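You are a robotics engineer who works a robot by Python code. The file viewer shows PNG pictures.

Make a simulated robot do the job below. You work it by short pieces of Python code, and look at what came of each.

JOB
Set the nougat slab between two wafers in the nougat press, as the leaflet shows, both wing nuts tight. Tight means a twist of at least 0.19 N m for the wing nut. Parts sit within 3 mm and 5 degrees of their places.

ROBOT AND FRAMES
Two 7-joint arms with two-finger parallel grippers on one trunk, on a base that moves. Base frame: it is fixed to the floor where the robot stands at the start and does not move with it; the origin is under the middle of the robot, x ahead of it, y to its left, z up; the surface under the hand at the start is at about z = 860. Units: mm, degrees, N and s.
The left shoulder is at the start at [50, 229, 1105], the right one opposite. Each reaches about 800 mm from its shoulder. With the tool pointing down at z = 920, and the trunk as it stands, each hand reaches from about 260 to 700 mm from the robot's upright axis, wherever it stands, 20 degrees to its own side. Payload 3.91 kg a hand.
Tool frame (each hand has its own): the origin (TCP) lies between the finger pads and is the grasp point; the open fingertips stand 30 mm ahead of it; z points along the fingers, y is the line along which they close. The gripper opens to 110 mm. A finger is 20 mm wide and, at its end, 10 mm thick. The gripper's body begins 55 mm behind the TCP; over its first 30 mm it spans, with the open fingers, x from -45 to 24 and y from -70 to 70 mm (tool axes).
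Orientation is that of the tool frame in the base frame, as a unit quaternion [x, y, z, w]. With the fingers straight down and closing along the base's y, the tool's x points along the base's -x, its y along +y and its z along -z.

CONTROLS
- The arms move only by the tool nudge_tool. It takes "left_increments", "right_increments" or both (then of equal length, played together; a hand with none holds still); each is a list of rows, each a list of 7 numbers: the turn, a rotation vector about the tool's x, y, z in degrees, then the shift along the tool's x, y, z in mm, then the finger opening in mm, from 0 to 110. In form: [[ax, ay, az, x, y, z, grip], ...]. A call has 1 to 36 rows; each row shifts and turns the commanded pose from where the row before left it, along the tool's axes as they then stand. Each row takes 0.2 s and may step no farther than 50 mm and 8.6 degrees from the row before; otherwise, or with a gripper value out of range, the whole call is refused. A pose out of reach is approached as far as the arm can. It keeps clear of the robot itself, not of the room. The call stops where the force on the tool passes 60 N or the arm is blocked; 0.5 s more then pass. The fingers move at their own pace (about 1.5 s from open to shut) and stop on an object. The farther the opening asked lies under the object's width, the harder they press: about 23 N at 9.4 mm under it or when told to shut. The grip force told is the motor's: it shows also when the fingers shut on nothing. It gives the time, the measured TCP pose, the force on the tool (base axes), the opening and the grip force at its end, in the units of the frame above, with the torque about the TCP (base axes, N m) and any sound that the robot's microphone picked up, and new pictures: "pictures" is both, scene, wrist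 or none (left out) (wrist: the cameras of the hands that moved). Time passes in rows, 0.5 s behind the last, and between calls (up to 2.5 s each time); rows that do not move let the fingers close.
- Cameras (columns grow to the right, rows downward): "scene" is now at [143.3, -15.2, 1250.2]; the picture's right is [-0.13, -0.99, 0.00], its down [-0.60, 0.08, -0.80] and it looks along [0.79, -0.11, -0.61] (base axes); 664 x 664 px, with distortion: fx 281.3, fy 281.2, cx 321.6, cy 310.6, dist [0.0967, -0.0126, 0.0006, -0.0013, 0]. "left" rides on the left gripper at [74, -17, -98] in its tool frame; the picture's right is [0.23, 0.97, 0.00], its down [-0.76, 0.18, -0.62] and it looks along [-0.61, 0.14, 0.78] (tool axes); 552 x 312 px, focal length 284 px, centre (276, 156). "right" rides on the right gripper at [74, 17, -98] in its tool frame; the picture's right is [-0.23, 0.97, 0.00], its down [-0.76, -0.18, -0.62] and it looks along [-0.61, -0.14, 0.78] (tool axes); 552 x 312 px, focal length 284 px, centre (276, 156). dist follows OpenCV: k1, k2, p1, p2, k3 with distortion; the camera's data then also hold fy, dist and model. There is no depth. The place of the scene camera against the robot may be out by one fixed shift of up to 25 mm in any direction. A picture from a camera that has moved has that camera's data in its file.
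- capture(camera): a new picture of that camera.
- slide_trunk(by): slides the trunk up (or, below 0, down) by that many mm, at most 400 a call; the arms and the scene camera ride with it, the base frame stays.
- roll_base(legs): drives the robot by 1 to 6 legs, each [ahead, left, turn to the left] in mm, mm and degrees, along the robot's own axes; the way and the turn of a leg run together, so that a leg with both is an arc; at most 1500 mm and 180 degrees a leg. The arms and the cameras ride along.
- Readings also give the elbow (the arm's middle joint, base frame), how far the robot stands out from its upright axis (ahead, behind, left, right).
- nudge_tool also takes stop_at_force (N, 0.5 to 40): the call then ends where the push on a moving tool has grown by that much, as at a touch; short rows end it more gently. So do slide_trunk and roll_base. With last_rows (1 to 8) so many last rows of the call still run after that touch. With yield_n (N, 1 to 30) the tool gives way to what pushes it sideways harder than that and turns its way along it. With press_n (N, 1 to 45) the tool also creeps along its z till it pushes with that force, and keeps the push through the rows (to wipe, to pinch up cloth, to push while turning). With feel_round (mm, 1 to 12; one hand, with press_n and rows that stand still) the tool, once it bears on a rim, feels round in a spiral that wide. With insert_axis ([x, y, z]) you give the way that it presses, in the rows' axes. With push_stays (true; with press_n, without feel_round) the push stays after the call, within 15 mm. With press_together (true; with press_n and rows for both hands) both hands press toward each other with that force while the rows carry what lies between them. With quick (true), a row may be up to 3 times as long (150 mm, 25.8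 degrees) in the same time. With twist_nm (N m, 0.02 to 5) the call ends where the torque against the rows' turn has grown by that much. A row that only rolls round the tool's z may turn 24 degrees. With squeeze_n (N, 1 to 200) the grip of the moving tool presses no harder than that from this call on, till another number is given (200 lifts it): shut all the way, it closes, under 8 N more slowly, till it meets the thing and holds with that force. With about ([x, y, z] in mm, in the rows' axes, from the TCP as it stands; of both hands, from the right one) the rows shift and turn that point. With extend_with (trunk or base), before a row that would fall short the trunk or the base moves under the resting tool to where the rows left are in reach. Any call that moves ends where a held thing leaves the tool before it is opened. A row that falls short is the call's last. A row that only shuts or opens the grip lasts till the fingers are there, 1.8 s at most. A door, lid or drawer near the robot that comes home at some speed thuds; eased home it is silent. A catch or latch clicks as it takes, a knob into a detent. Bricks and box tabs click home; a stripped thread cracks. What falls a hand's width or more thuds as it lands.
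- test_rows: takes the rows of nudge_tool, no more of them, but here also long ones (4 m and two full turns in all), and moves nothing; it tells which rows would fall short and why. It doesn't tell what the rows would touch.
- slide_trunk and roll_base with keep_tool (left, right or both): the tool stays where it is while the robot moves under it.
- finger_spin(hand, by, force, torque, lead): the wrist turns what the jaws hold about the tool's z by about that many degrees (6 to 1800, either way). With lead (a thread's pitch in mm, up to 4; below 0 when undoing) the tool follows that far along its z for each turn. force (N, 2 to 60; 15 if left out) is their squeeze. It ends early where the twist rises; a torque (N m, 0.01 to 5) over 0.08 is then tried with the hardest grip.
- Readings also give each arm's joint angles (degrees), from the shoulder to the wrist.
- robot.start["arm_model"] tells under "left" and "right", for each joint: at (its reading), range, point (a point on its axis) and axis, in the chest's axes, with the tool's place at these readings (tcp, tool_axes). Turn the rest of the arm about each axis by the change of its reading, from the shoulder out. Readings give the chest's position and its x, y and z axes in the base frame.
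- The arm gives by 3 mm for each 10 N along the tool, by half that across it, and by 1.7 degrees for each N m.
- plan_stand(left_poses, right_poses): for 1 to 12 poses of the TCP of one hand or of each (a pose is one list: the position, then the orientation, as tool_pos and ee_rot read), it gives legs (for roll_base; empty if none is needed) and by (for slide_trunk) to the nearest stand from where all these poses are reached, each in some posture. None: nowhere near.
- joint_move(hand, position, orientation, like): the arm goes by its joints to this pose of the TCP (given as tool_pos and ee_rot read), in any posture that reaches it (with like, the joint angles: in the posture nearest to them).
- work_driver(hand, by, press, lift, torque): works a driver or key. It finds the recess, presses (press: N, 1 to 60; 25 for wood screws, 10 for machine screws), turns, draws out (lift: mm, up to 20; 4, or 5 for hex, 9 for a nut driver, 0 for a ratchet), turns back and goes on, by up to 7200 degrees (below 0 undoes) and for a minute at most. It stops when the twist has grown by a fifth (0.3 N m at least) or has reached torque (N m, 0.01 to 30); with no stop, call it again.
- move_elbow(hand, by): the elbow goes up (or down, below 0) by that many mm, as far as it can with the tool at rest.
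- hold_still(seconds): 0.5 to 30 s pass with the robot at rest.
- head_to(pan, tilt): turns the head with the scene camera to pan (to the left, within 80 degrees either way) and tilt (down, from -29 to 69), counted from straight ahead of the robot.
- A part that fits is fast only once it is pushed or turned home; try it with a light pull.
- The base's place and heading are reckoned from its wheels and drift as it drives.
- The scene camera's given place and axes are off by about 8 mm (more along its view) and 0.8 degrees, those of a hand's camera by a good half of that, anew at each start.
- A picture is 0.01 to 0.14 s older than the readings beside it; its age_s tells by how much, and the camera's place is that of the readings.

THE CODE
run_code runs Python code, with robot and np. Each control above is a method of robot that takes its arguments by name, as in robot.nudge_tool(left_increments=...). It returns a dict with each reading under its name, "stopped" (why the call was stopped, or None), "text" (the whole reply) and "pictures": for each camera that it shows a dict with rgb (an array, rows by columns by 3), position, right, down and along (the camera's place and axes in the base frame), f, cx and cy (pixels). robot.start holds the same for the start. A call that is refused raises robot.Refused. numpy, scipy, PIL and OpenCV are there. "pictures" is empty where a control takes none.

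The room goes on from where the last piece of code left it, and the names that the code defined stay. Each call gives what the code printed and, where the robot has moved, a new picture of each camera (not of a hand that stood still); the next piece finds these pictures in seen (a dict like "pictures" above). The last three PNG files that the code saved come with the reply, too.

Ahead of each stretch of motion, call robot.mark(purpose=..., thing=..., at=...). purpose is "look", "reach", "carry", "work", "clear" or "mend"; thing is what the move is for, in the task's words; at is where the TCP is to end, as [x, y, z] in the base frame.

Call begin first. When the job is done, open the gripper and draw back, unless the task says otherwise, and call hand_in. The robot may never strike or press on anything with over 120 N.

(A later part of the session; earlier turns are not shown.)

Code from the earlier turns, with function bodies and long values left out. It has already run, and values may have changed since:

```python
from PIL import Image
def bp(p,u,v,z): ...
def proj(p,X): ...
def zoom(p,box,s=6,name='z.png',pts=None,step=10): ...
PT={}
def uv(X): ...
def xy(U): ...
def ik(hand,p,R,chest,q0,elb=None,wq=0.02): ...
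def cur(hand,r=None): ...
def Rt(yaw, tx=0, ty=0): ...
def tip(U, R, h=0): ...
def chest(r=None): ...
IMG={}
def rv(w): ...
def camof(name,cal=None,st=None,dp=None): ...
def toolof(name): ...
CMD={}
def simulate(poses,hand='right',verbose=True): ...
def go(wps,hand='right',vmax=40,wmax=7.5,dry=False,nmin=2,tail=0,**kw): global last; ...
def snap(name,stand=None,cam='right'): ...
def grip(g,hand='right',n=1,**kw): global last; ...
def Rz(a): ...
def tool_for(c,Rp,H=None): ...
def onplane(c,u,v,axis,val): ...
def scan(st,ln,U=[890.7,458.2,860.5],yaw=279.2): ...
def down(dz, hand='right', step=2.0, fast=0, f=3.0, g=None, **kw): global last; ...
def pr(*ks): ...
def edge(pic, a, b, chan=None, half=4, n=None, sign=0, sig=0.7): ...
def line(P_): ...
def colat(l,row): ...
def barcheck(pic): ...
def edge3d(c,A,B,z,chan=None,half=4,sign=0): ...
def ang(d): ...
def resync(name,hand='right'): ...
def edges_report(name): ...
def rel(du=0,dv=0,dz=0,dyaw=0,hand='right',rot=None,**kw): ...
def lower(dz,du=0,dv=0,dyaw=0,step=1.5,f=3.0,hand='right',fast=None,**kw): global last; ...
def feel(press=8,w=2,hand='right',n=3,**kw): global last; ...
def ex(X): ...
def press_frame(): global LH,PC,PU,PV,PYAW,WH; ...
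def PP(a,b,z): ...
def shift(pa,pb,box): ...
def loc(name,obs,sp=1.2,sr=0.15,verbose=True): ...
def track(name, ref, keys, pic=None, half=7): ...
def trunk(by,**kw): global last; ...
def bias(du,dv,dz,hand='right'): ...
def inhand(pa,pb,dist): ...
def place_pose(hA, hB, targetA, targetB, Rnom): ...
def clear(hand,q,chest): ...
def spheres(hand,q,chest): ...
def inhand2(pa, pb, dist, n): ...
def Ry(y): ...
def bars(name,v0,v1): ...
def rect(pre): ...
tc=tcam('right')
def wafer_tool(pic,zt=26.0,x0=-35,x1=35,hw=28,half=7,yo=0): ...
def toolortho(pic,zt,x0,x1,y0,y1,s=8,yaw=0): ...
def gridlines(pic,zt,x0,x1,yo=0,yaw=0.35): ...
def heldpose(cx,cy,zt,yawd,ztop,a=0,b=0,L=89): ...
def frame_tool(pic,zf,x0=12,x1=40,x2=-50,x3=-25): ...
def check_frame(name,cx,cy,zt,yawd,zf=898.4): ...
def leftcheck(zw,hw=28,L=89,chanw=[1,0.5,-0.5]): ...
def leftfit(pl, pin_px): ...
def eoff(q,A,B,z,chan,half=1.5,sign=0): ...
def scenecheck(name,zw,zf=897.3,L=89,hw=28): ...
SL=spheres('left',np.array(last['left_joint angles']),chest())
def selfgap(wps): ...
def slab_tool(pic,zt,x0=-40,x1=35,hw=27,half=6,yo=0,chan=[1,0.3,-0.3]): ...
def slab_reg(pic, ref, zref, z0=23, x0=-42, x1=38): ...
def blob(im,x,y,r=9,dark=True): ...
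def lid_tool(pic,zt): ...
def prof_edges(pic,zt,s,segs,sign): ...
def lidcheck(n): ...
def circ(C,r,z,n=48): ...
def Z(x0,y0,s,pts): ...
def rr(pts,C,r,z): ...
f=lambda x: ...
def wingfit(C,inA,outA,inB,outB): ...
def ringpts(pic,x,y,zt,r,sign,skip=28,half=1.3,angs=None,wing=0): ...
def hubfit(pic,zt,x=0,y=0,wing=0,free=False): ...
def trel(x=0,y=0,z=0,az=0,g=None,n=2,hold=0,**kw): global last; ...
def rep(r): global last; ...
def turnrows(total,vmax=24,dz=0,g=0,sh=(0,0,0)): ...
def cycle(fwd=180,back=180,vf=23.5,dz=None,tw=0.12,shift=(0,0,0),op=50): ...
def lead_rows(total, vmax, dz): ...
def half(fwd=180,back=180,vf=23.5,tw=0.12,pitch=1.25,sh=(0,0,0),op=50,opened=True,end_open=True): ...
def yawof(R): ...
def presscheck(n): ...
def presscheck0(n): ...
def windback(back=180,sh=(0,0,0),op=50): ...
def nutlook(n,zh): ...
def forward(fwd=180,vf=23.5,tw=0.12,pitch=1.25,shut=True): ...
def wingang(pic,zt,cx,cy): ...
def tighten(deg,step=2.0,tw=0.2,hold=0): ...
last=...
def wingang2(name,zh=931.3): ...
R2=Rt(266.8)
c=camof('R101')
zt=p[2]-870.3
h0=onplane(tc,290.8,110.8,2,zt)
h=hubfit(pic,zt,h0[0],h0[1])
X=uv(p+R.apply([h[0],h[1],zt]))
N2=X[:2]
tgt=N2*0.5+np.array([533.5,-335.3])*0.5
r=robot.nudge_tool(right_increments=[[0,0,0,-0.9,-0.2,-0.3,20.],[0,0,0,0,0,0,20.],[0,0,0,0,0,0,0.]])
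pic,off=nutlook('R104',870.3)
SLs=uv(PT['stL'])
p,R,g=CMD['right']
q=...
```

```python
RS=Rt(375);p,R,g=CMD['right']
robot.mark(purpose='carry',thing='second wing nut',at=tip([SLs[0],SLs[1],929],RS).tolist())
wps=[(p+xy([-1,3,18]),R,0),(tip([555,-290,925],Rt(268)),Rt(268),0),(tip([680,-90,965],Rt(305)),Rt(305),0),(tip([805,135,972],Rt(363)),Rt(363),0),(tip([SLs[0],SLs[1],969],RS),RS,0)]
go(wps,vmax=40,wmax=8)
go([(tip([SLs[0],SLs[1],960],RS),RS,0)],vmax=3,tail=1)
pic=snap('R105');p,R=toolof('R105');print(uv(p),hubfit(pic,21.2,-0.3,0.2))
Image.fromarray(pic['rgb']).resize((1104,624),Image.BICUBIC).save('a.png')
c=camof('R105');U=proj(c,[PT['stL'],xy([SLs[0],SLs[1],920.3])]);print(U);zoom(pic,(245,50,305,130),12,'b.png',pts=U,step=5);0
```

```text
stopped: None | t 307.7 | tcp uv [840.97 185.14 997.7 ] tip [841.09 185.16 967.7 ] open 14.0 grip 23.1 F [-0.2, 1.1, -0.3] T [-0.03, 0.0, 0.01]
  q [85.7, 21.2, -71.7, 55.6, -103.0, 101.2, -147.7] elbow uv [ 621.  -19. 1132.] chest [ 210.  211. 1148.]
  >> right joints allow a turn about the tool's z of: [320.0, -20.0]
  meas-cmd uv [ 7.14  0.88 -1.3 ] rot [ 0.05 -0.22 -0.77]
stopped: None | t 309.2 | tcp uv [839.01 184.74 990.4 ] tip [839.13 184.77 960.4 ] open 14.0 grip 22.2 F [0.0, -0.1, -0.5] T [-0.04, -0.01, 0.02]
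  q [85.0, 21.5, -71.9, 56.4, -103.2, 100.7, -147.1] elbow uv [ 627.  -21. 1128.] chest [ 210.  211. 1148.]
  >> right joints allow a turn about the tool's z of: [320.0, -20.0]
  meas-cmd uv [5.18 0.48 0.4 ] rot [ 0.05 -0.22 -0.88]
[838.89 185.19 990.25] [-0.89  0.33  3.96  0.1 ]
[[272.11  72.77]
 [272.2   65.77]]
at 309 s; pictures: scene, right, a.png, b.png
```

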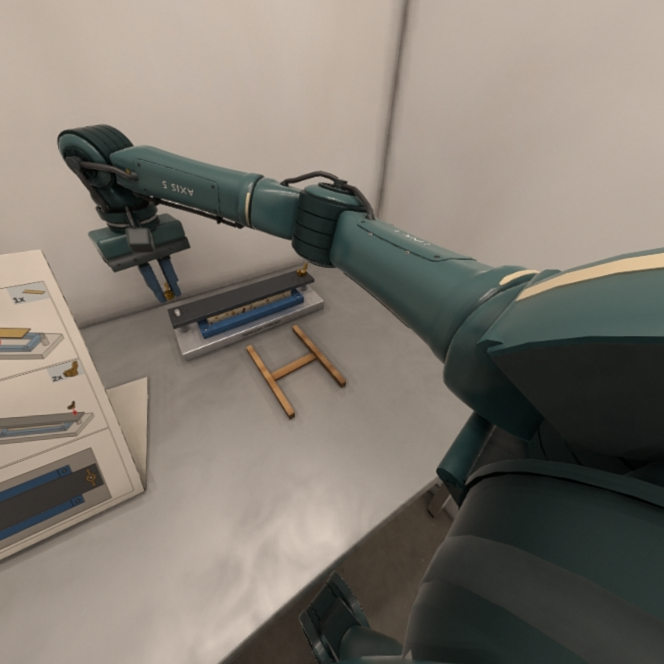

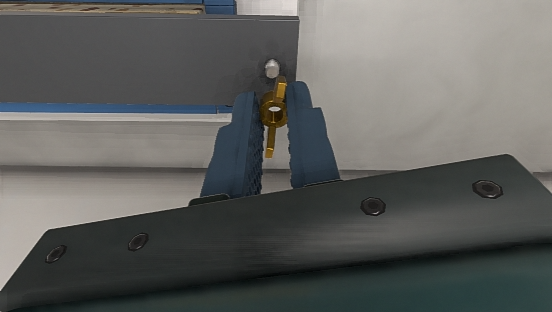

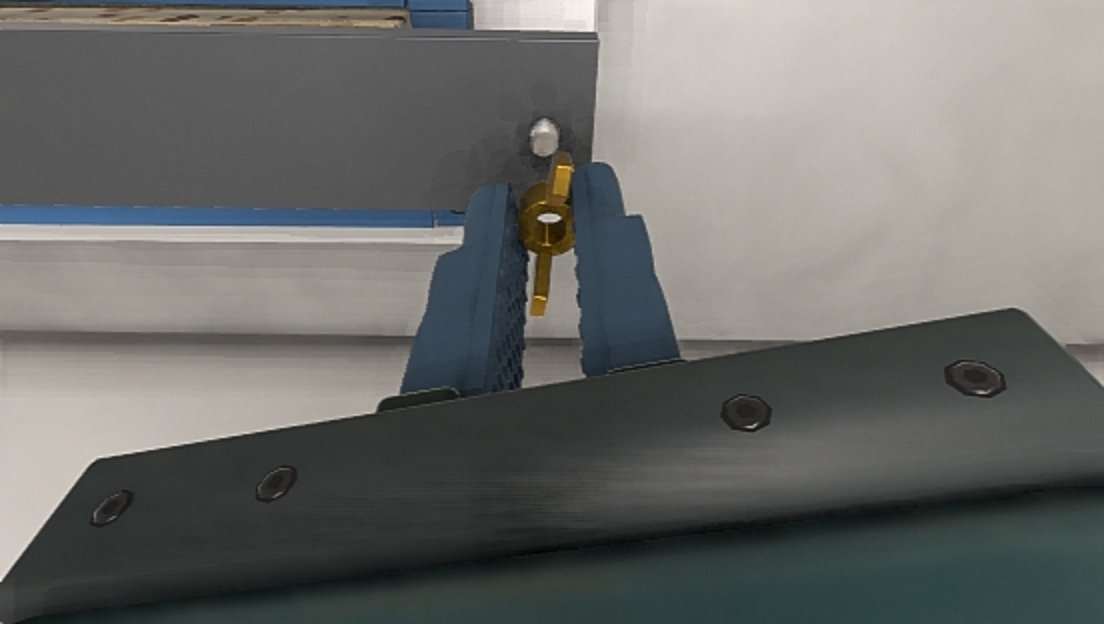

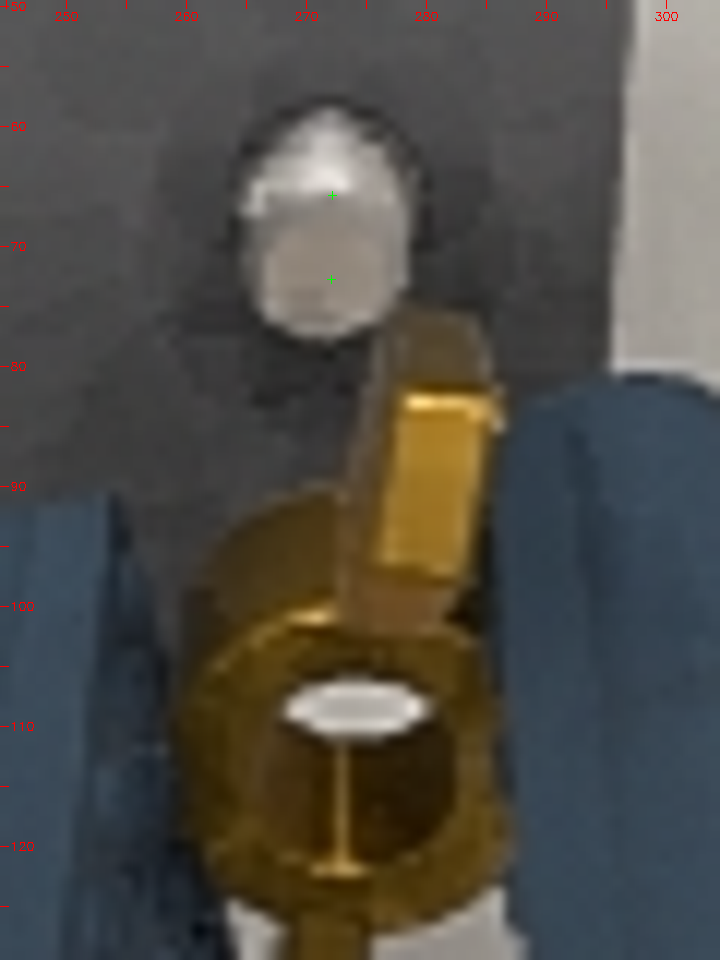

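```python
c=camof('R105');p,R=toolof('R105')
S105=uv(bp(c,271.5,72.7,931.1));nb=uv(p+R.apply([-0.3,0.2,31.8]));print(S105,nb);PT['stL2']=xy(S105)
zoom(IMG['R105']['pic'],(280,5,320,35),20,'b.png',step=5)
PT['lidcL']=bp(c,299.0,20.3,920.3)
d=S105-nb
rel(du=d[0]+0.3,dv=d[1],dz=-16.5,vmax=7)
lower(7.3,step=1.75,f=3)
pic=snap('R106');p,R=toolof('R106');print(uv(p),'nut bottom',uv(p+R.apply([-0.3,0.2,31.8])))
c=camof('R106');U=proj(c,[PT[k] for k in('lidcL','stL2')]);print(U)
zoom(pic,(225,25,325,135),9,'a.png',pts=U,step=5);0
```

```text
[833.8 183.9 931.1] [839.22 185.52 958.45]
stopped: None | t 310.5 | tcp uv [832.98 181.11 972.9 ] tip [833.1  181.14 942.9 ] open 14.0 grip 23.5 F [0.5, 1.0, -1.4] T [0.01, -0.01, 0.02]
  q [82.9, 23.2, -72.2, 59.6, -103.4, 99.3, -145.6] elbow uv [ 622.  -27. 1119.] chest [ 210.  211. 1148.]
  >> right joints allow a turn about the tool's z of: [320.0, -20.0]
  meas-cmd uv [ 4.27 -1.54 -0.6 ] rot [ 0.05 -0.22 -0.88]
stopped: None | t 311.8 | tcp uv [833.1  183.66 966.2 ] tip [833.16 183.67 936.2 ] open 14.0 grip 22.7 F [0.0, -1.0, -1.2] T [0.0, -0.01, 0.0]
  q [82.3, 23.0, -72.5, 59.5, -103.7, 98.6, -145.6] elbow uv [ 621.  -27. 1115.] chest [ 210.  211. 1148.]
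  >> right joints allow a turn about the tool's z of: [330.0, -20.0]
[832.77 183.56 965.83] nut bottom [833.09 183.88 934.03]
[[304.68  45.75]
 [274.14 102.06]]
at 312 s; pictures: scene, right, b.png, a.png
```

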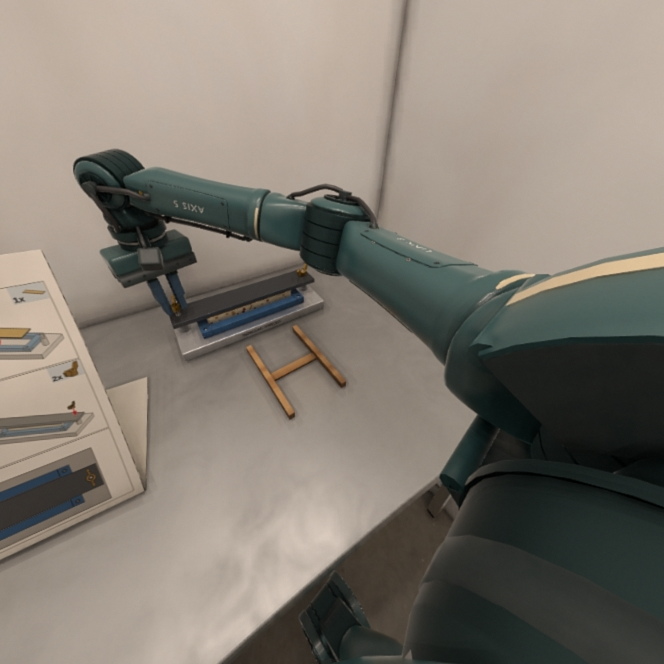

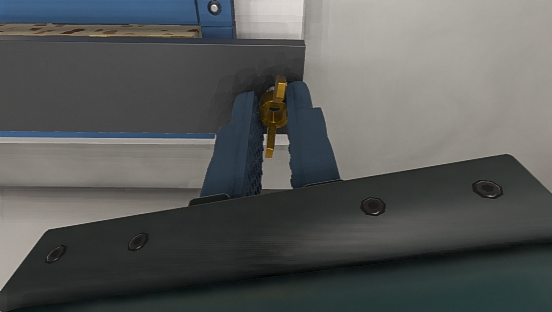

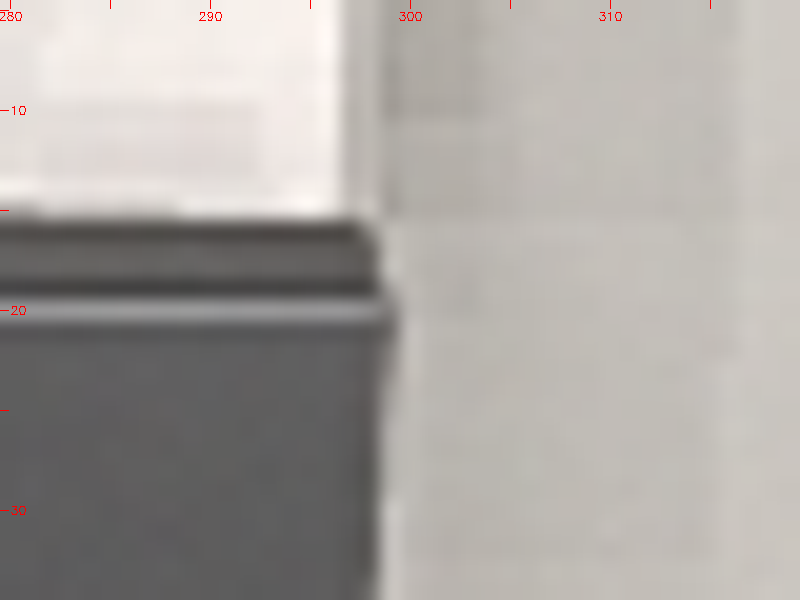

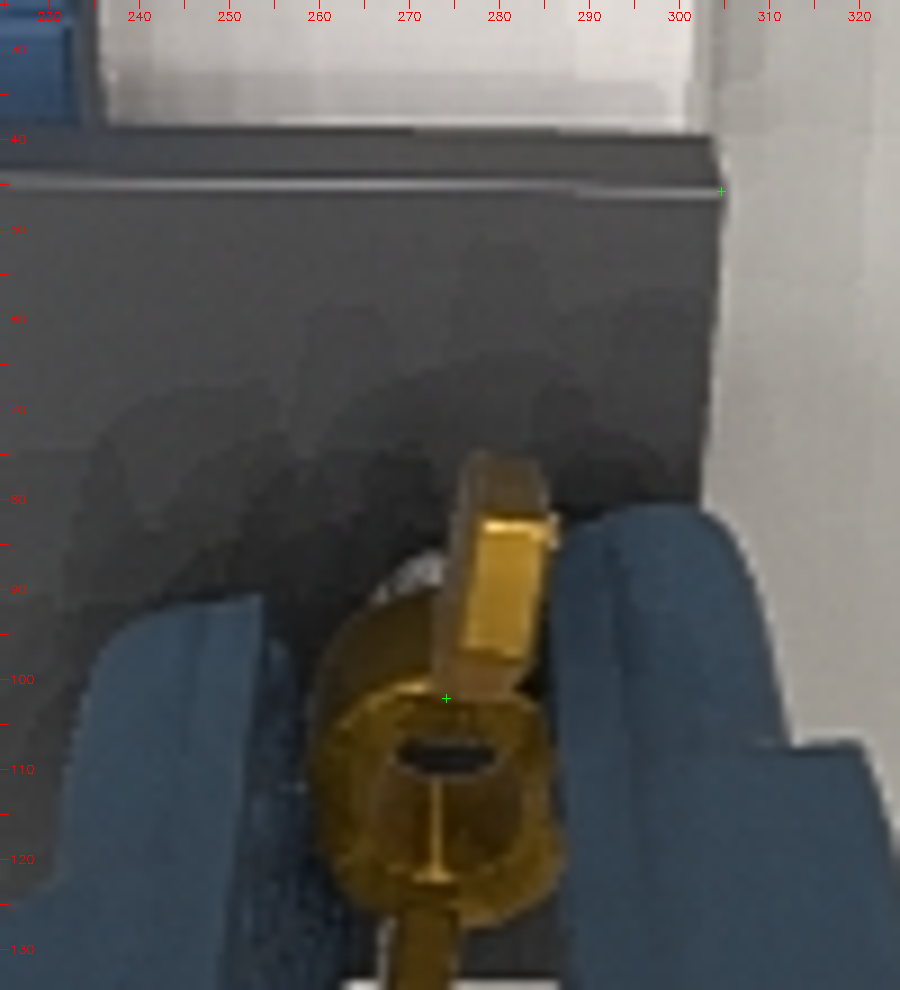

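```python
r=lower(8.5,du=0.6,dv=0.0,step=0.9,f=3.5)
pic=snap('R107');p,R=toolof('R107');print(uv(p),'nut bottom',uv(p+R.apply([-0.3,0.2,31.8])))
c=camof('R107');U=proj(c,[PT[k] for k in('lidcL','stL2')]);print(U)
zoom(pic,(225,25,325,135),9,'a.png',pts=U,step=5);0
```

```text
stopped: stopped in row 9 (right hand): the force on the tool changed by as much as was asked; the commanded pose now lies on the row's line, as far along as the tool got | t 314.2 | tcp uv [833.42 183.6  958.4 ] tip [833.46 183.67 928.4 ] open 14.0 grip 22.8 F [-1.0, -0.1, 0.2] T [0.05, 0.02, 0.03]
  q [81.8, 22.9, -72.7, 59.2, -103.9, 97.9, -145.8] elbow uv [ 623.  -25. 1111.] chest [ 210.  211. 1148.]
  >> right joints allow a turn about the tool's z of: [330.0, -20.0]
  >> stopped in row 9 (right hand): the force on the tool changed by as much as was asked; the commanded pose now lies on the row's line, as far along as the tool got
[833.17 184.25 958.58] nut bottom [833.47 184.6  926.78]
[[304.54  49.78]
 [272.76 108.13]]
at 314 s; pictures: scene, right, a.png
```

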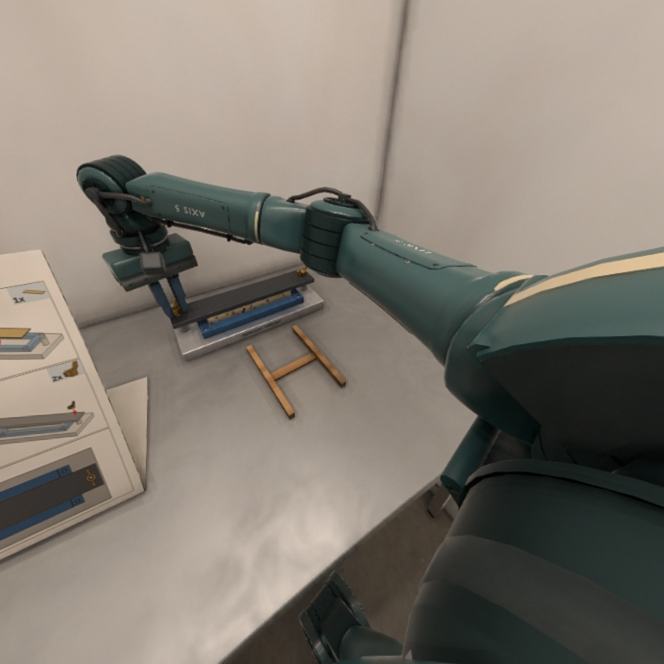

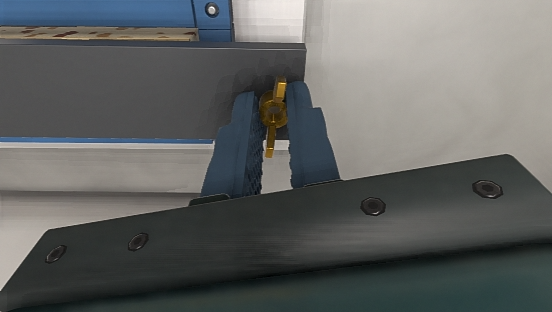

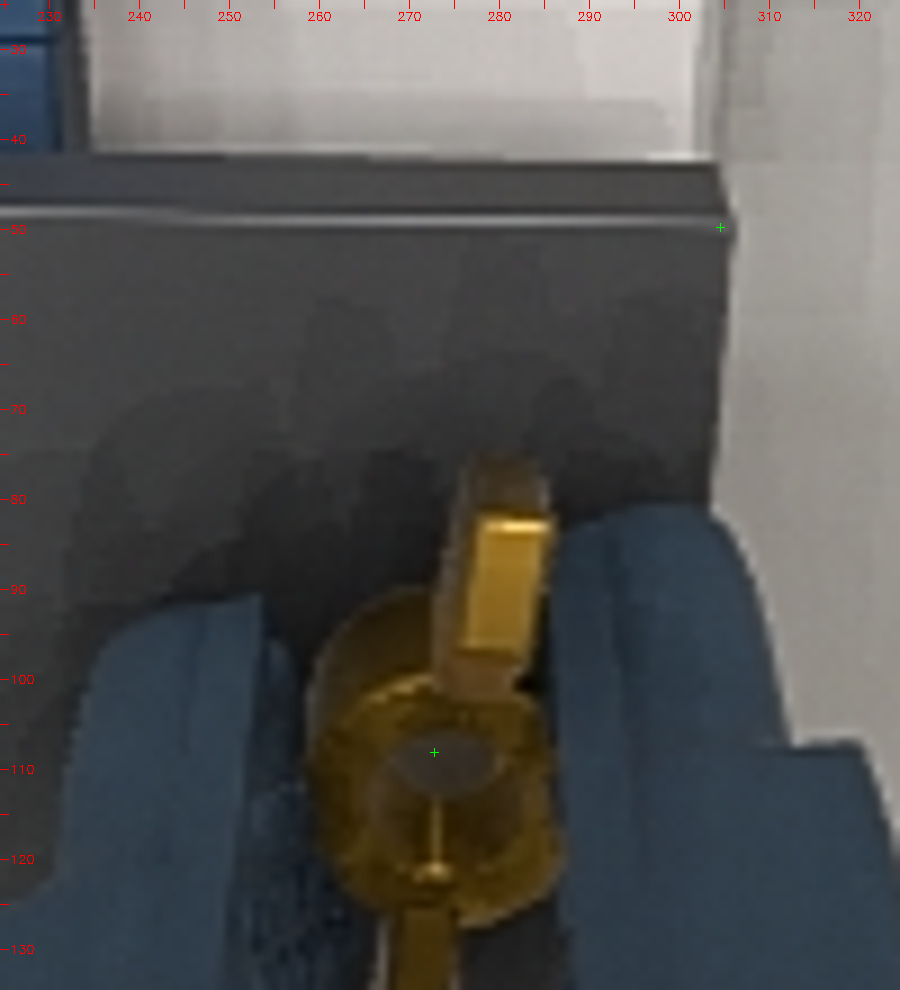

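```python
robot.mark(purpose='work',thing='second wing nut',at=tip([SLs[0],SLs[1],924],RS).tolist())
rows=[[0,0,0,0,0,0,0]]*2+[[0,0,a,0,0,0,0] for a in [8,14]+[16]*13+[16,13,6]]
print(sum(r_[2] for r_ in rows))
r=robot.nudge_tool(right_increments=rows,press_n=4,twist_nm=0.15);rep(r);CMD['right']=(*cur('right'),0.0);TURN=[265.]
pic,off=nutlook('R108',936.6);a=zoom(pic,(235,60,315,165),6,None,step=10);print(yawof(cur('right')[1]))
Image.fromarray(a).save('a.png');print(presscheck('S108'))
```

```text
265
stopped: None | t 318.6 | tcp uv [834.21 183.01 957.8 ] tip [834.43 183.02 927.8 ] open 14.0 grip 22.3 F [1.6, -0.5, 3.4] T [-0.11, -0.05, -0.01]
  q [74.5, 19.9, -57.0, 59.4, -117.6, 104.7, 116.5] elbow uv [ 616.  -16. 1080.] chest [ 210.  211. 1148.]
  >> right joints allow a turn about the tool's z of: [60.0, -290.0]
   []
R108 tcp [833.63 183.18 957.93] zt 21.3 hub [-0.6   0.2   4.29  0.13] nut-tool uv [-0.39  0.5 ] nut [833.37 183.69 936.6 ]
109.04986728860658
[-47.93, -67.85, -67.48, 149.71]
at 319 s; pictures: scene, right, a.png
```

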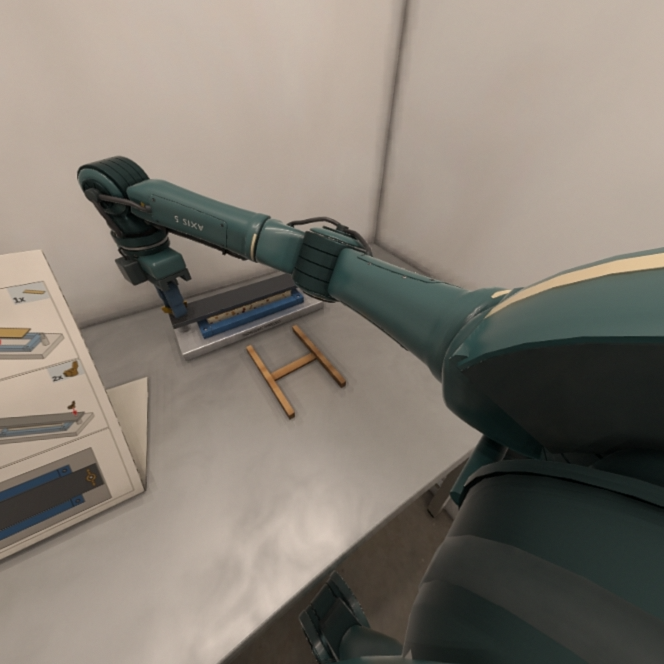

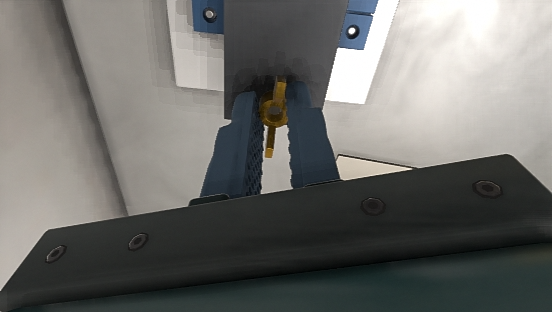

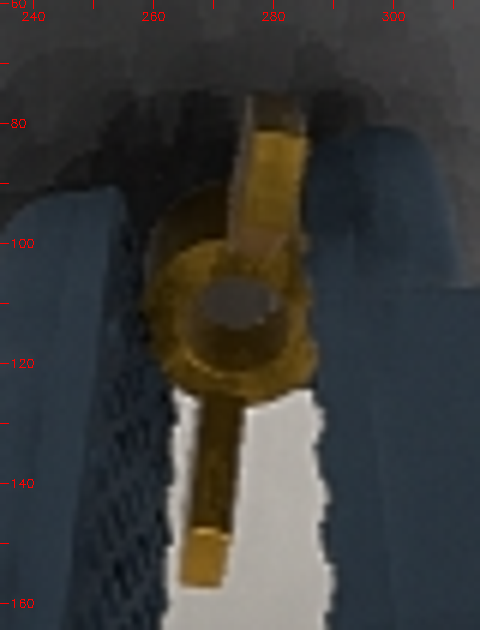

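```python
wa=wingang(IMG['R108']['pic'],21.3,-0.5,0.2);print(wa)
r=grip(50,n=1)
windback(180-22.5-wa,sh=(0,0,0.6))
pic,off=nutlook('R109',936.4);p,R=toolof('R109');h=hubfit(pic,p[2]-936.4,0,0);print(wingang(pic,p[2]-936.4,h[0],h[1]),yawof(R));zoom(pic,(205,30,365,170),6,'a.png',step=10);0
```

```text
23.0
stopped: None | t 319.3 | tcp uv [833.65 182.02 955.5 ] tip [833.87 182.03 925.5 ] open 50.0 grip 0.1 F [0.3, 0.2, 0.8] T [0.04, 0.0, 0.0]
  q [74.3, 20.0, -57.1, 59.5, -117.6, 104.5, 116.6] elbow uv [ 618.  -15. 1079.] chest [ 210.  211. 1148.]
  >> right joints allow a turn about the tool's z of: [60.0, -290.0]
stopped: None | t 321.4 | tcp uv [833.61 183.63 955.5 ] tip [833.78 183.61 925.5 ] open 50.0 grip 0.0 F [0.0, 0.3, -0.7] T [0.0, -0.01, 0.01]
  q [80.2, 22.3, -70.0, 59.0, -106.6, 98.8, -15.8] elbow uv [ 619.  -23. 1104.] chest [ 210.  211. 1148.]
  >> right joints allow a turn about the tool's z of: [200.0, -150.0]
   []
R109 tcp [833.72 183.96 955.74] zt 19.3 hub [-0.58  0.18  4.4   0.07] nut-tool uv [-0.09 -0.6 ] nut [833.76 183.34 936.4 ]
-26.0 243.81371266361998
at 321 s; pictures: scene, right, a.png
```

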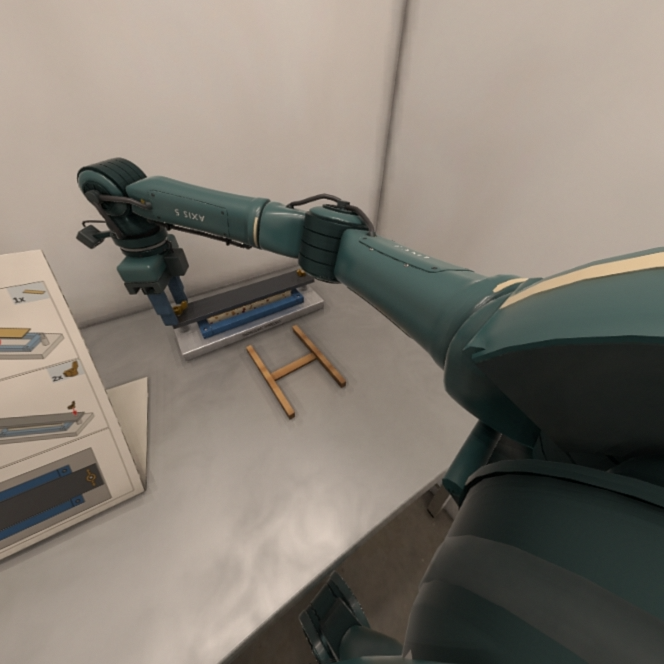

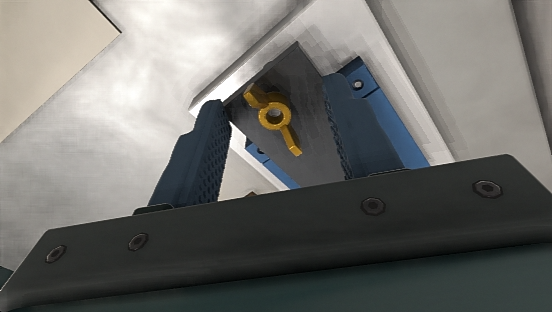

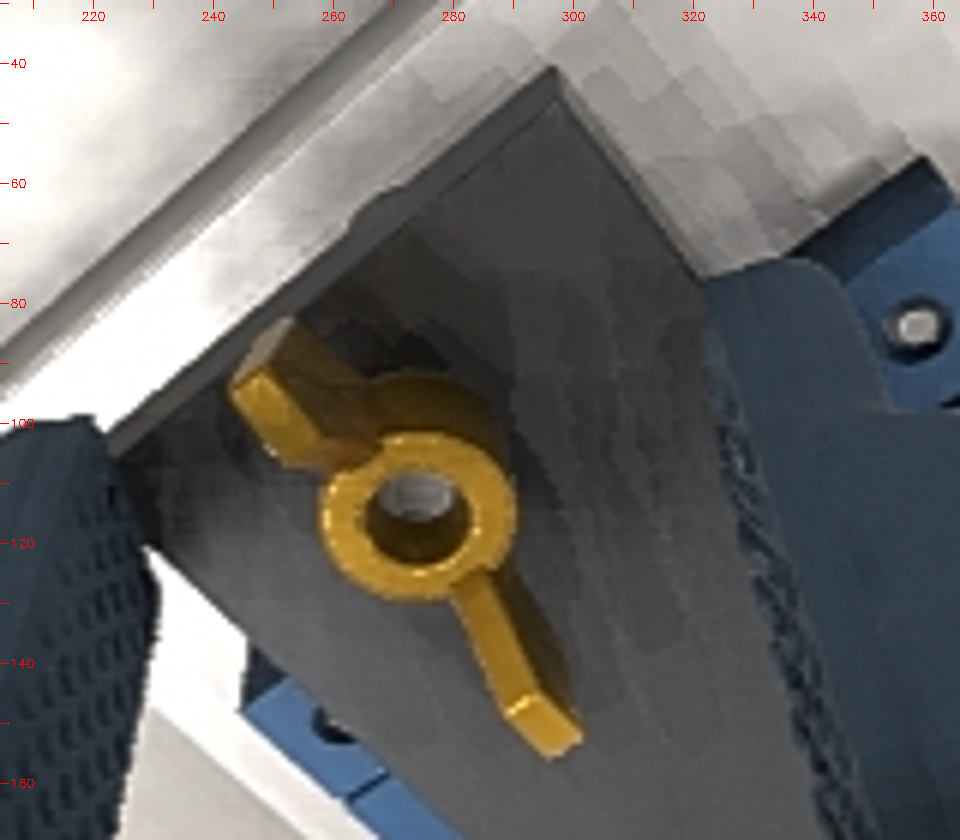

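```python
ZH=936.4;strip=[]
def after(n_,r):
    global ZH
    ZH-=0.625*TURN[-1]/180
    pic,off=nutlook(n_,ZH);strip.append(zoom(pic,(238,70,305,160),4,None,step=10));F=np.array(r['right_wrist_force']);p,R=toolof(n_)
    return bool(r['stopped']) or np.linalg.norm(F)>9 or np.linalg.norm(off[:2])>1.8 or p[2]<952.5 or not 13.5<r['right_opening']<14.9
r=forward(115,pitch=0.6);bad=after('R110_0',r)
for i in range(1,5):
    if bad: break
    r=half(fwd=180,back=180,opened=False,end_open=False,pitch=0.5,tw=0.12);bad=after('R110_%d'%i,r)
Image.fromarray(np.hstack(strip)).save('a.png');print(presscheck('S110'))
```

```text
stopped: None | t 324.0 | tcp uv [834.23 182.21 955.3 ] tip [834.45 182.12 925.3 ] open 14.2 grip 22.7 F [4.5, 0.7, -0.1] T [-0.03, -0.04, 0.01]
  q [75.3, 20.4, -59.4, 59.4, -115.7, 103.5, 97.7] elbow uv [ 615.  -15. 1084.] chest [ 210.  211. 1149.]
  >> right joints allow a turn about the tool's z of: [80.0, -270.0]
   []
  turned 115 total 380 yaw 128.6
R110_0 tcp [833.98 183.08 955.5 ] zt 19.5 hub [-0.95  0.05  4.28  0.16] nut-tool uv [-0.63  0.71] nut [833.44 183.73 936.  ]
stopped: None | t 330.8 | tcp uv [834.39 183.85 956.  ] tip [834.39 183.85 926.  ] open 14.2 grip 22.6 F [0.6, 1.9, -1.9] T [0.02, -0.05, 0.0]
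  q [75.3, 20.5, -60.2, 59.3, -115.1, 103.1, 97.7] elbow uv [ 618.  -16. 1085.] chest [ 210.  211. 1151.]
  >> right joints allow a turn about the tool's z of: [80.0, -270.0]
   []
  turned 180 total 560 yaw 128.8
R110_1 tcp [833.38 184.27 955.25] zt 19.9 hub [0.15 0.05 4.22 0.15] nut-tool uv [ 0.06 -0.15] nut [833.42 184.09 935.38]
stopped: None | t 336.6 | tcp uv [833.08 182.44 955.4 ] tip [833.12 182.36 925.4 ] open 14.2 grip 22.5 F [-2.2, 1.1, 0.1] T [0.02, 0.0, 0.02]
  q [75.3, 20.2, -59.6, 58.9, -115.5, 103.4, 97.6] elbow uv [ 617.  -15. 1084.] chest [ 209.  212. 1150.]
  >> right joints allow a turn about the tool's z of: [80.0, -270.0]
   []
  turned 180 total 740 yaw 128.5
R110_2 tcp [833.   183.37 955.45] zt 20.7 hub [0.39 0.17 4.3  0.11] nut-tool uv [ 0.11 -0.41] nut [833.11 182.91 934.75]
stopped: None | t 342.4 | tcp uv [834.14 183.51 956.2 ] tip [834.23 183.41 926.2 ] open 14.2 grip 23.5 F [2.0, 0.3, 3.4] T [0.03, 0.03, 0.01]
  q [76.2, 20.6, -61.0, 59.1, -114.3, 103.1, 97.9] elbow uv [ 618.  -16. 1086.] chest [ 210.  211. 1148.]
  >> right joints allow a turn about the tool's z of: [80.0, -270.0]
   []
  turned 180 total 920 yaw 128.5
R110_3 tcp [833.76 183.75 956.21] zt 22.1 hub [-0.02  0.06  4.2   0.17] nut-tool uv [-0.06 -0.02] nut [833.76 183.64 934.12]
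stopped: None | t 348.6 | tcp uv [834.51 183.06 956.3 ] tip [834.65 182.94 926.3 ] open 14.2 grip 22.5 F [-0.3, 0.8, 2.2] T [-0.04, 0.04, -0.04]
  q [76.1, 20.6, -61.1, 58.9, -114.4, 102.9, 97.6] elbow uv [ 616.  -19. 1085.] chest [ 210.  212. 1150.]
  >> right joints allow a turn about the tool's z of: [80.0, -270.0]
   []
  turned 180 total 1100 yaw 128.8
R110_4 tcp [833.55 183.29 956.45] zt 23.0 hub [-0.22  0.09  4.46  0.09] nut-tool uv [-0.21  0.11] nut [833.43 183.26 933.5 ]
[-47.7, -67.7, -67.56, 149.56]
at 349 s; pictures: scene, right, a.png
```

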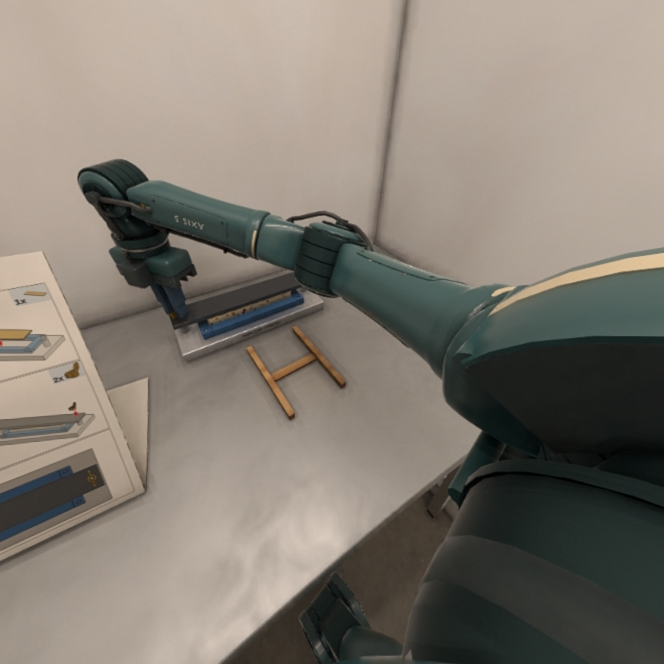

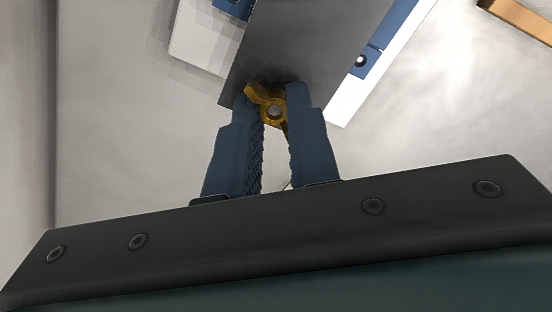

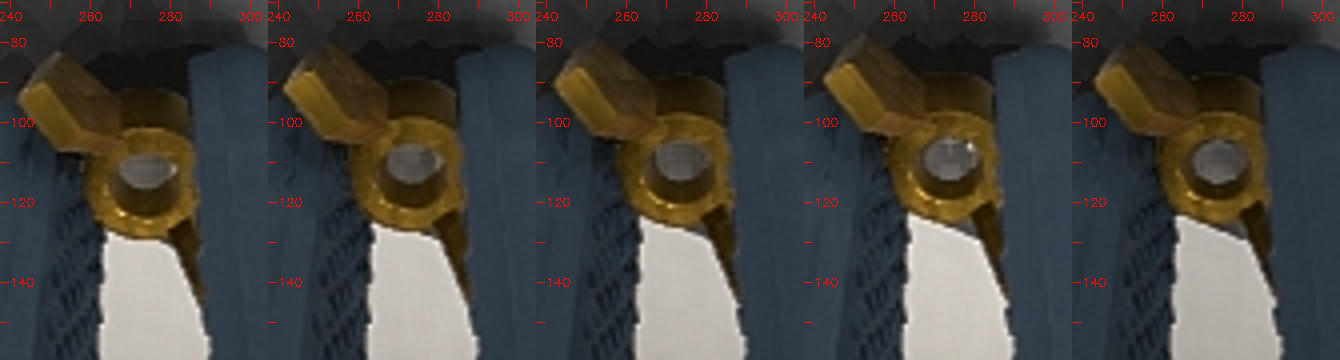

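```python
strip=[]
for i in range(3):
    dzc=float(np.clip(954.3-toolof(list(IMG)[-1] if list(IMG)[-1].startswith('R') else 'R110_4')[0][2],-1.8,0.5))
    r=half(fwd=180,back=180,vf=20 if i==0 else 12,opened=False,end_open=False,pitch=0.5,tw=0.12,sh=(0,0,dzc));bad=after('R111_%d'%i,r)
    if bad: break
Image.fromarray(np.hstack(strip)).save('a.png');w,h=wingang2('R111_%d'%i);print(w,h,'abs',round(yawof(toolof('R111_%d'%i)[1])-np.median(w),1))
```

```text
stopped: None | t 355.1 | tcp uv [834.33 182.22 953.1 ] tip [834.31 182.17 923.1 ] open 14.2 grip 23.1 F [-2.9, 0.5, -0.1] T [0.01, 0.0, 0.01]
  q [75.4, 20.4, -60.3, 58.9, -115.0, 102.9, 97.7] elbow uv [ 617.  -17. 1084.] chest [ 209.  211. 1148.]
  >> right joints allow a turn about the tool's z of: [80.0, -270.0]
   []
  turned 180 total 1280 yaw 128.5
R111_0 tcp [833.89 182.63 952.86] zt 20.0 hub [0.05 0.11 4.45 0.08] nut-tool uv [-0.05 -0.11] nut [833.81 182.47 932.88]
stopped: stopped in row 25 (right hand): the torque grew by the amount asked; the commanded pose is now the measured one | t 362.1 | tcp uv [834.23 182.21 953.5 ] tip [834.47 182.18 923.5 ] open 14.2 grip 22.7 F [1.5, 1.0, -0.1] T [0.04, -0.01, -0.11]
  q [76.6, 21.2, -63.3, 59.4, -112.6, 101.5, 68.5] elbow uv [ 617.  -18. 1086.] chest [ 209.  211. 1149.]
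  >> right joints allow a turn about the tool's z of: [110.0, -240.0]
  >> stopped in row 25 (right hand): the torque grew by the amount asked; the commanded pose is now the measured one
   []
  turned 150 total 1430 yaw 158.6
R111_1 tcp [833.73 182.81 952.94] zt 20.6 hub [0.28 0.41 4.76 0.12] nut-tool uv [ 0.11 -0.48] nut [833.98 182.28 932.36]
[-22.3 -22.3 -22.8 -22.5 -22.5] [-0.86  0.14] abs 181.1
at 362 s; pictures: scene, right, a.png
```

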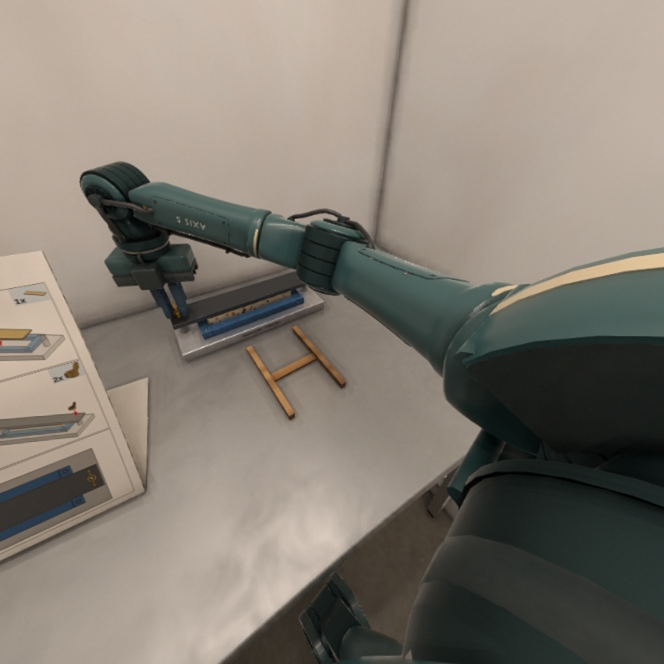

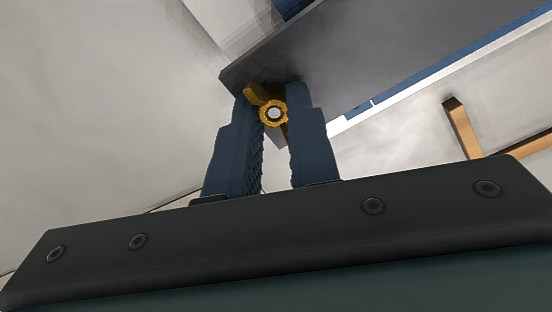

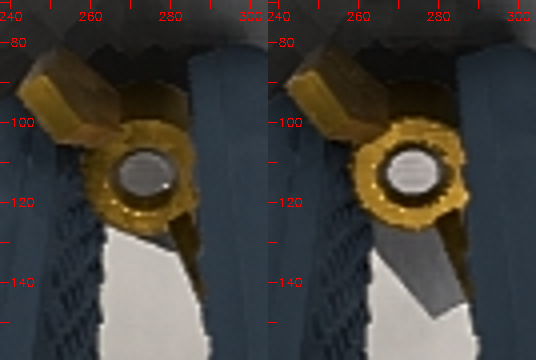

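```python
TQ=[]
r=tighten(33,3.0,0.42);TQ.append(r['right_torque'][2])
for i in range(4):
    if r['stopped'] or TQ[-1]>=0.28 or (len(TQ)>1 and TQ[-1]+TQ[-2]>=0.50) or r['right_opening']>16: break
    r=tighten(10,2.0,0.28);TQ.append(r['right_torque'][2])
print(TQ)
pic=snap('R112');w,h=wingang2('R112');print(w,h,'abs',round(yawof(toolof('R112')[1])-np.median(w),1));zoom(pic,(225,55,325,165),8,'a.png',step=10);0
```

```text
stopped: None | t 364.7 | tcp uv [834.12 182.29 953.5 ] tip [834.28 182.22 923.5 ] open 14.3 grip 23.3 F [0.8, -0.4, 1.1] T [-0.06, -0.12, 0.17]
  q [75.5, 20.7, -60.9, 59.4, -114.7, 102.5, 100.0] elbow uv [ 620.  -15. 1084.] chest [ 209.  211. 1148.]
  >> right joints allow a turn about the tool's z of: [80.0, -270.0]
   []
  turned 32.1 yaw 126.5
stopped: None | t 365.9 | tcp uv [834.12 182.29 953.4 ] tip [834.33 182.18 923.4 ] open 14.3 grip 23.1 F [3.2, 1.5, -0.6] T [-0.03, -0.03, 0.26]
  q [75.1, 20.6, -60.0, 59.7, -115.4, 102.9, 109.9] elbow uv [ 615.  -19. 1083.] chest [ 210.  212. 1150.]
  >> right joints allow a turn about the tool's z of: [70.0, -280.0]
   []
  turned 9.9 yaw 116.6
stopped: None | t 367.2 | tcp uv [834.22 182.31 953.4 ] tip [834.4  182.26 923.4 ] open 14.3 grip 23.1 F [2.4, 1.3, -0.7] T [-0.01, -0.04, 0.31]
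  q [74.8, 20.4, -59.2, 59.5, -116.2, 103.3, 119.7] elbow uv [ 618.  -17. 1083.] chest [ 210.  212. 1150.]
  >> right joints allow a turn about the tool's z of: [60.0, -290.0]
   []
  turned 10.1 yaw 106.5
[0.17, 0.26, 0.31]
[-26.3 -26.1 -25.8 -26.2 -25.9] [-0.79 -0.09] abs 132.6
at 367 s; pictures: scene, right, a.png
```

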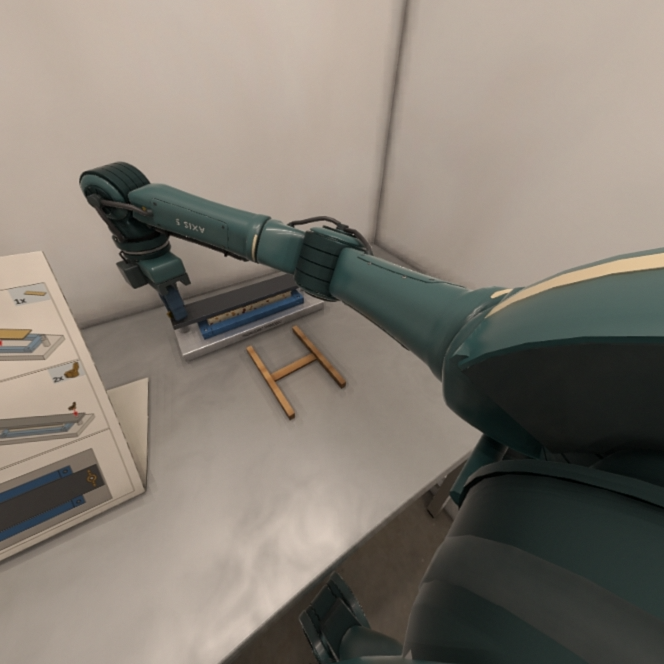

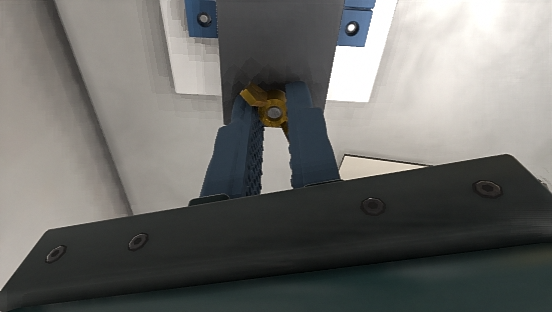

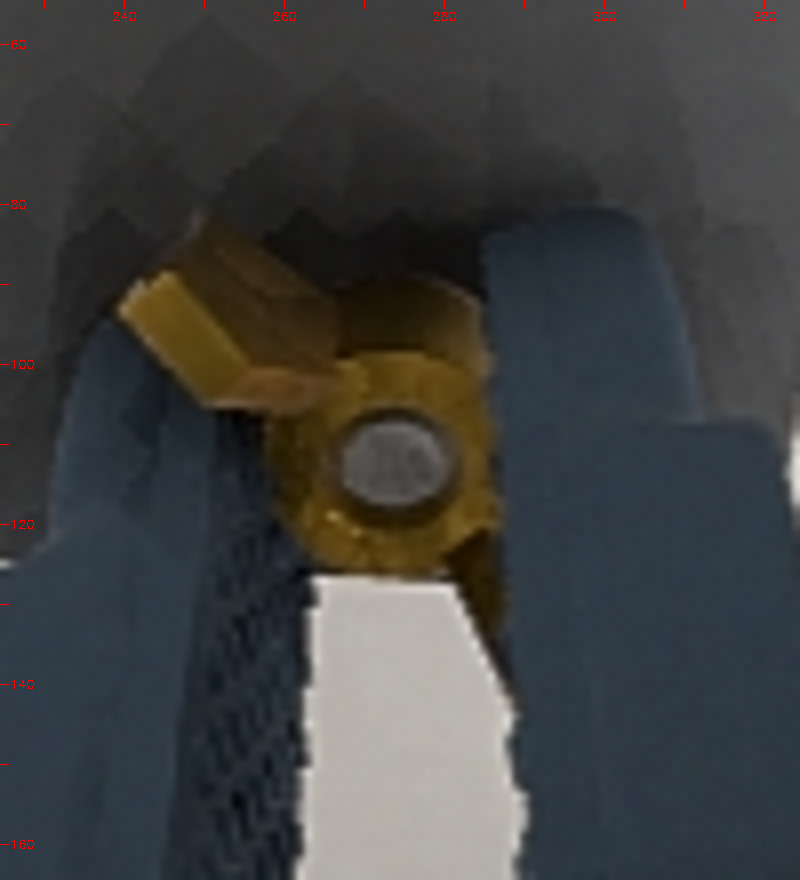

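```python
end=tip([690,-20,1030],Rt(125))
robot.mark(purpose='clear',thing='second wing nut',at=end.tolist())
r=grip(40,n=1);rep(r)
pic=snap('R113');w,h=wingang2('R113');print(w,'abs',round(yawof(toolof('R113')[1])-np.median(w),1));zoom(pic,(205,30,365,170),6,'c.png',step=10)
p,R=cur('right');CMD['right']=(p,R,40.);OPEN=110
wps=[(p+[0,0,30],R,44),(tip([815,160,985],Rt(109)),Rt(109),70),(end,Rt(125),110)]
go(wps,vmax=35,dry=True)
go(wps,vmax=35,tail=1)
pic=snap('R114');Image.fromarray(pic['rgb']).resize((1104,624),Image.BICUBIC).save('a.png')
ps=snap('S114',cam='scene');zoom(ps,(160,245,330,365),7,'b.png');print(presscheck0('S114'))
```

```text
stopped: None | t 368.0 | tcp uv [834.15 182.09 953.4 ] tip [834.41 182.07 923.4 ] open 40.3 grip 0.0 F [0.2, 0.1, 0.5] T [0.03, 0.01, 0.0]
  q [74.8, 20.3, -59.2, 59.5, -116.2, 103.3, 120.2] elbow uv [ 618.  -17. 1083.] chest [ 209.  212. 1150.]
  >> right joints allow a turn about the tool's z of: [60.0, -290.0]
stopped: None | t 368.0 | tcp uv [834.15 182.09 953.4 ] tip [834.41 182.07 923.4 ] open 40.3 grip 0.0 F [0.2, 0.1, 0.5] T [0.03, 0.01, 0.0]
  q [74.8, 20.3, -59.2, 59.5, -116.2, 103.3, 120.2] elbow uv [ 618.  -17. 1083.] chest [ 209.  212. 1150.]
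  >> right joints allow a turn about the tool's z of: [60.0, -290.0]
   ['right_mean force: [0.71, 0.42, 0.37]']
[-26.8 -26.6 -26.4 -26.1 -26.2] abs 132.3
sim: n 11 err 0.0 end q [ 77.  67. -56. 108. -88. 113. 110.] {'leaf': 89, 'back': 71, 'rw': 112, 'lw': 541, 'tab': 72}
every row is in reach
stopped: None | t 370.6 | tcp uv [ 689.68  -16.94 1058.7 ] tip [ 689.77  -17.05 1028.7 ] open 108.0 grip 0.1 F [-0.2, -0.1, 0.5] T [0.02, -0.03, 0.0]
  q [94.4, 68.6, -75.5, 108.1, -82.7, 107.0, 110.1] elbow uv [ 510. -240. 1159.] chest [ 209.  211. 1144.]
  >> right joints allow a turn about the tool's z of: [60.0, -280.0]
  meas-cmd uv [-0.32  3.06 -1.3 ] rot [-0.2  -0.17 -0.1 ]
[-47.91, -68.02, -67.61, 149.71]
at 371 s; pictures: scene, right, c.png, a.png, b.png
```

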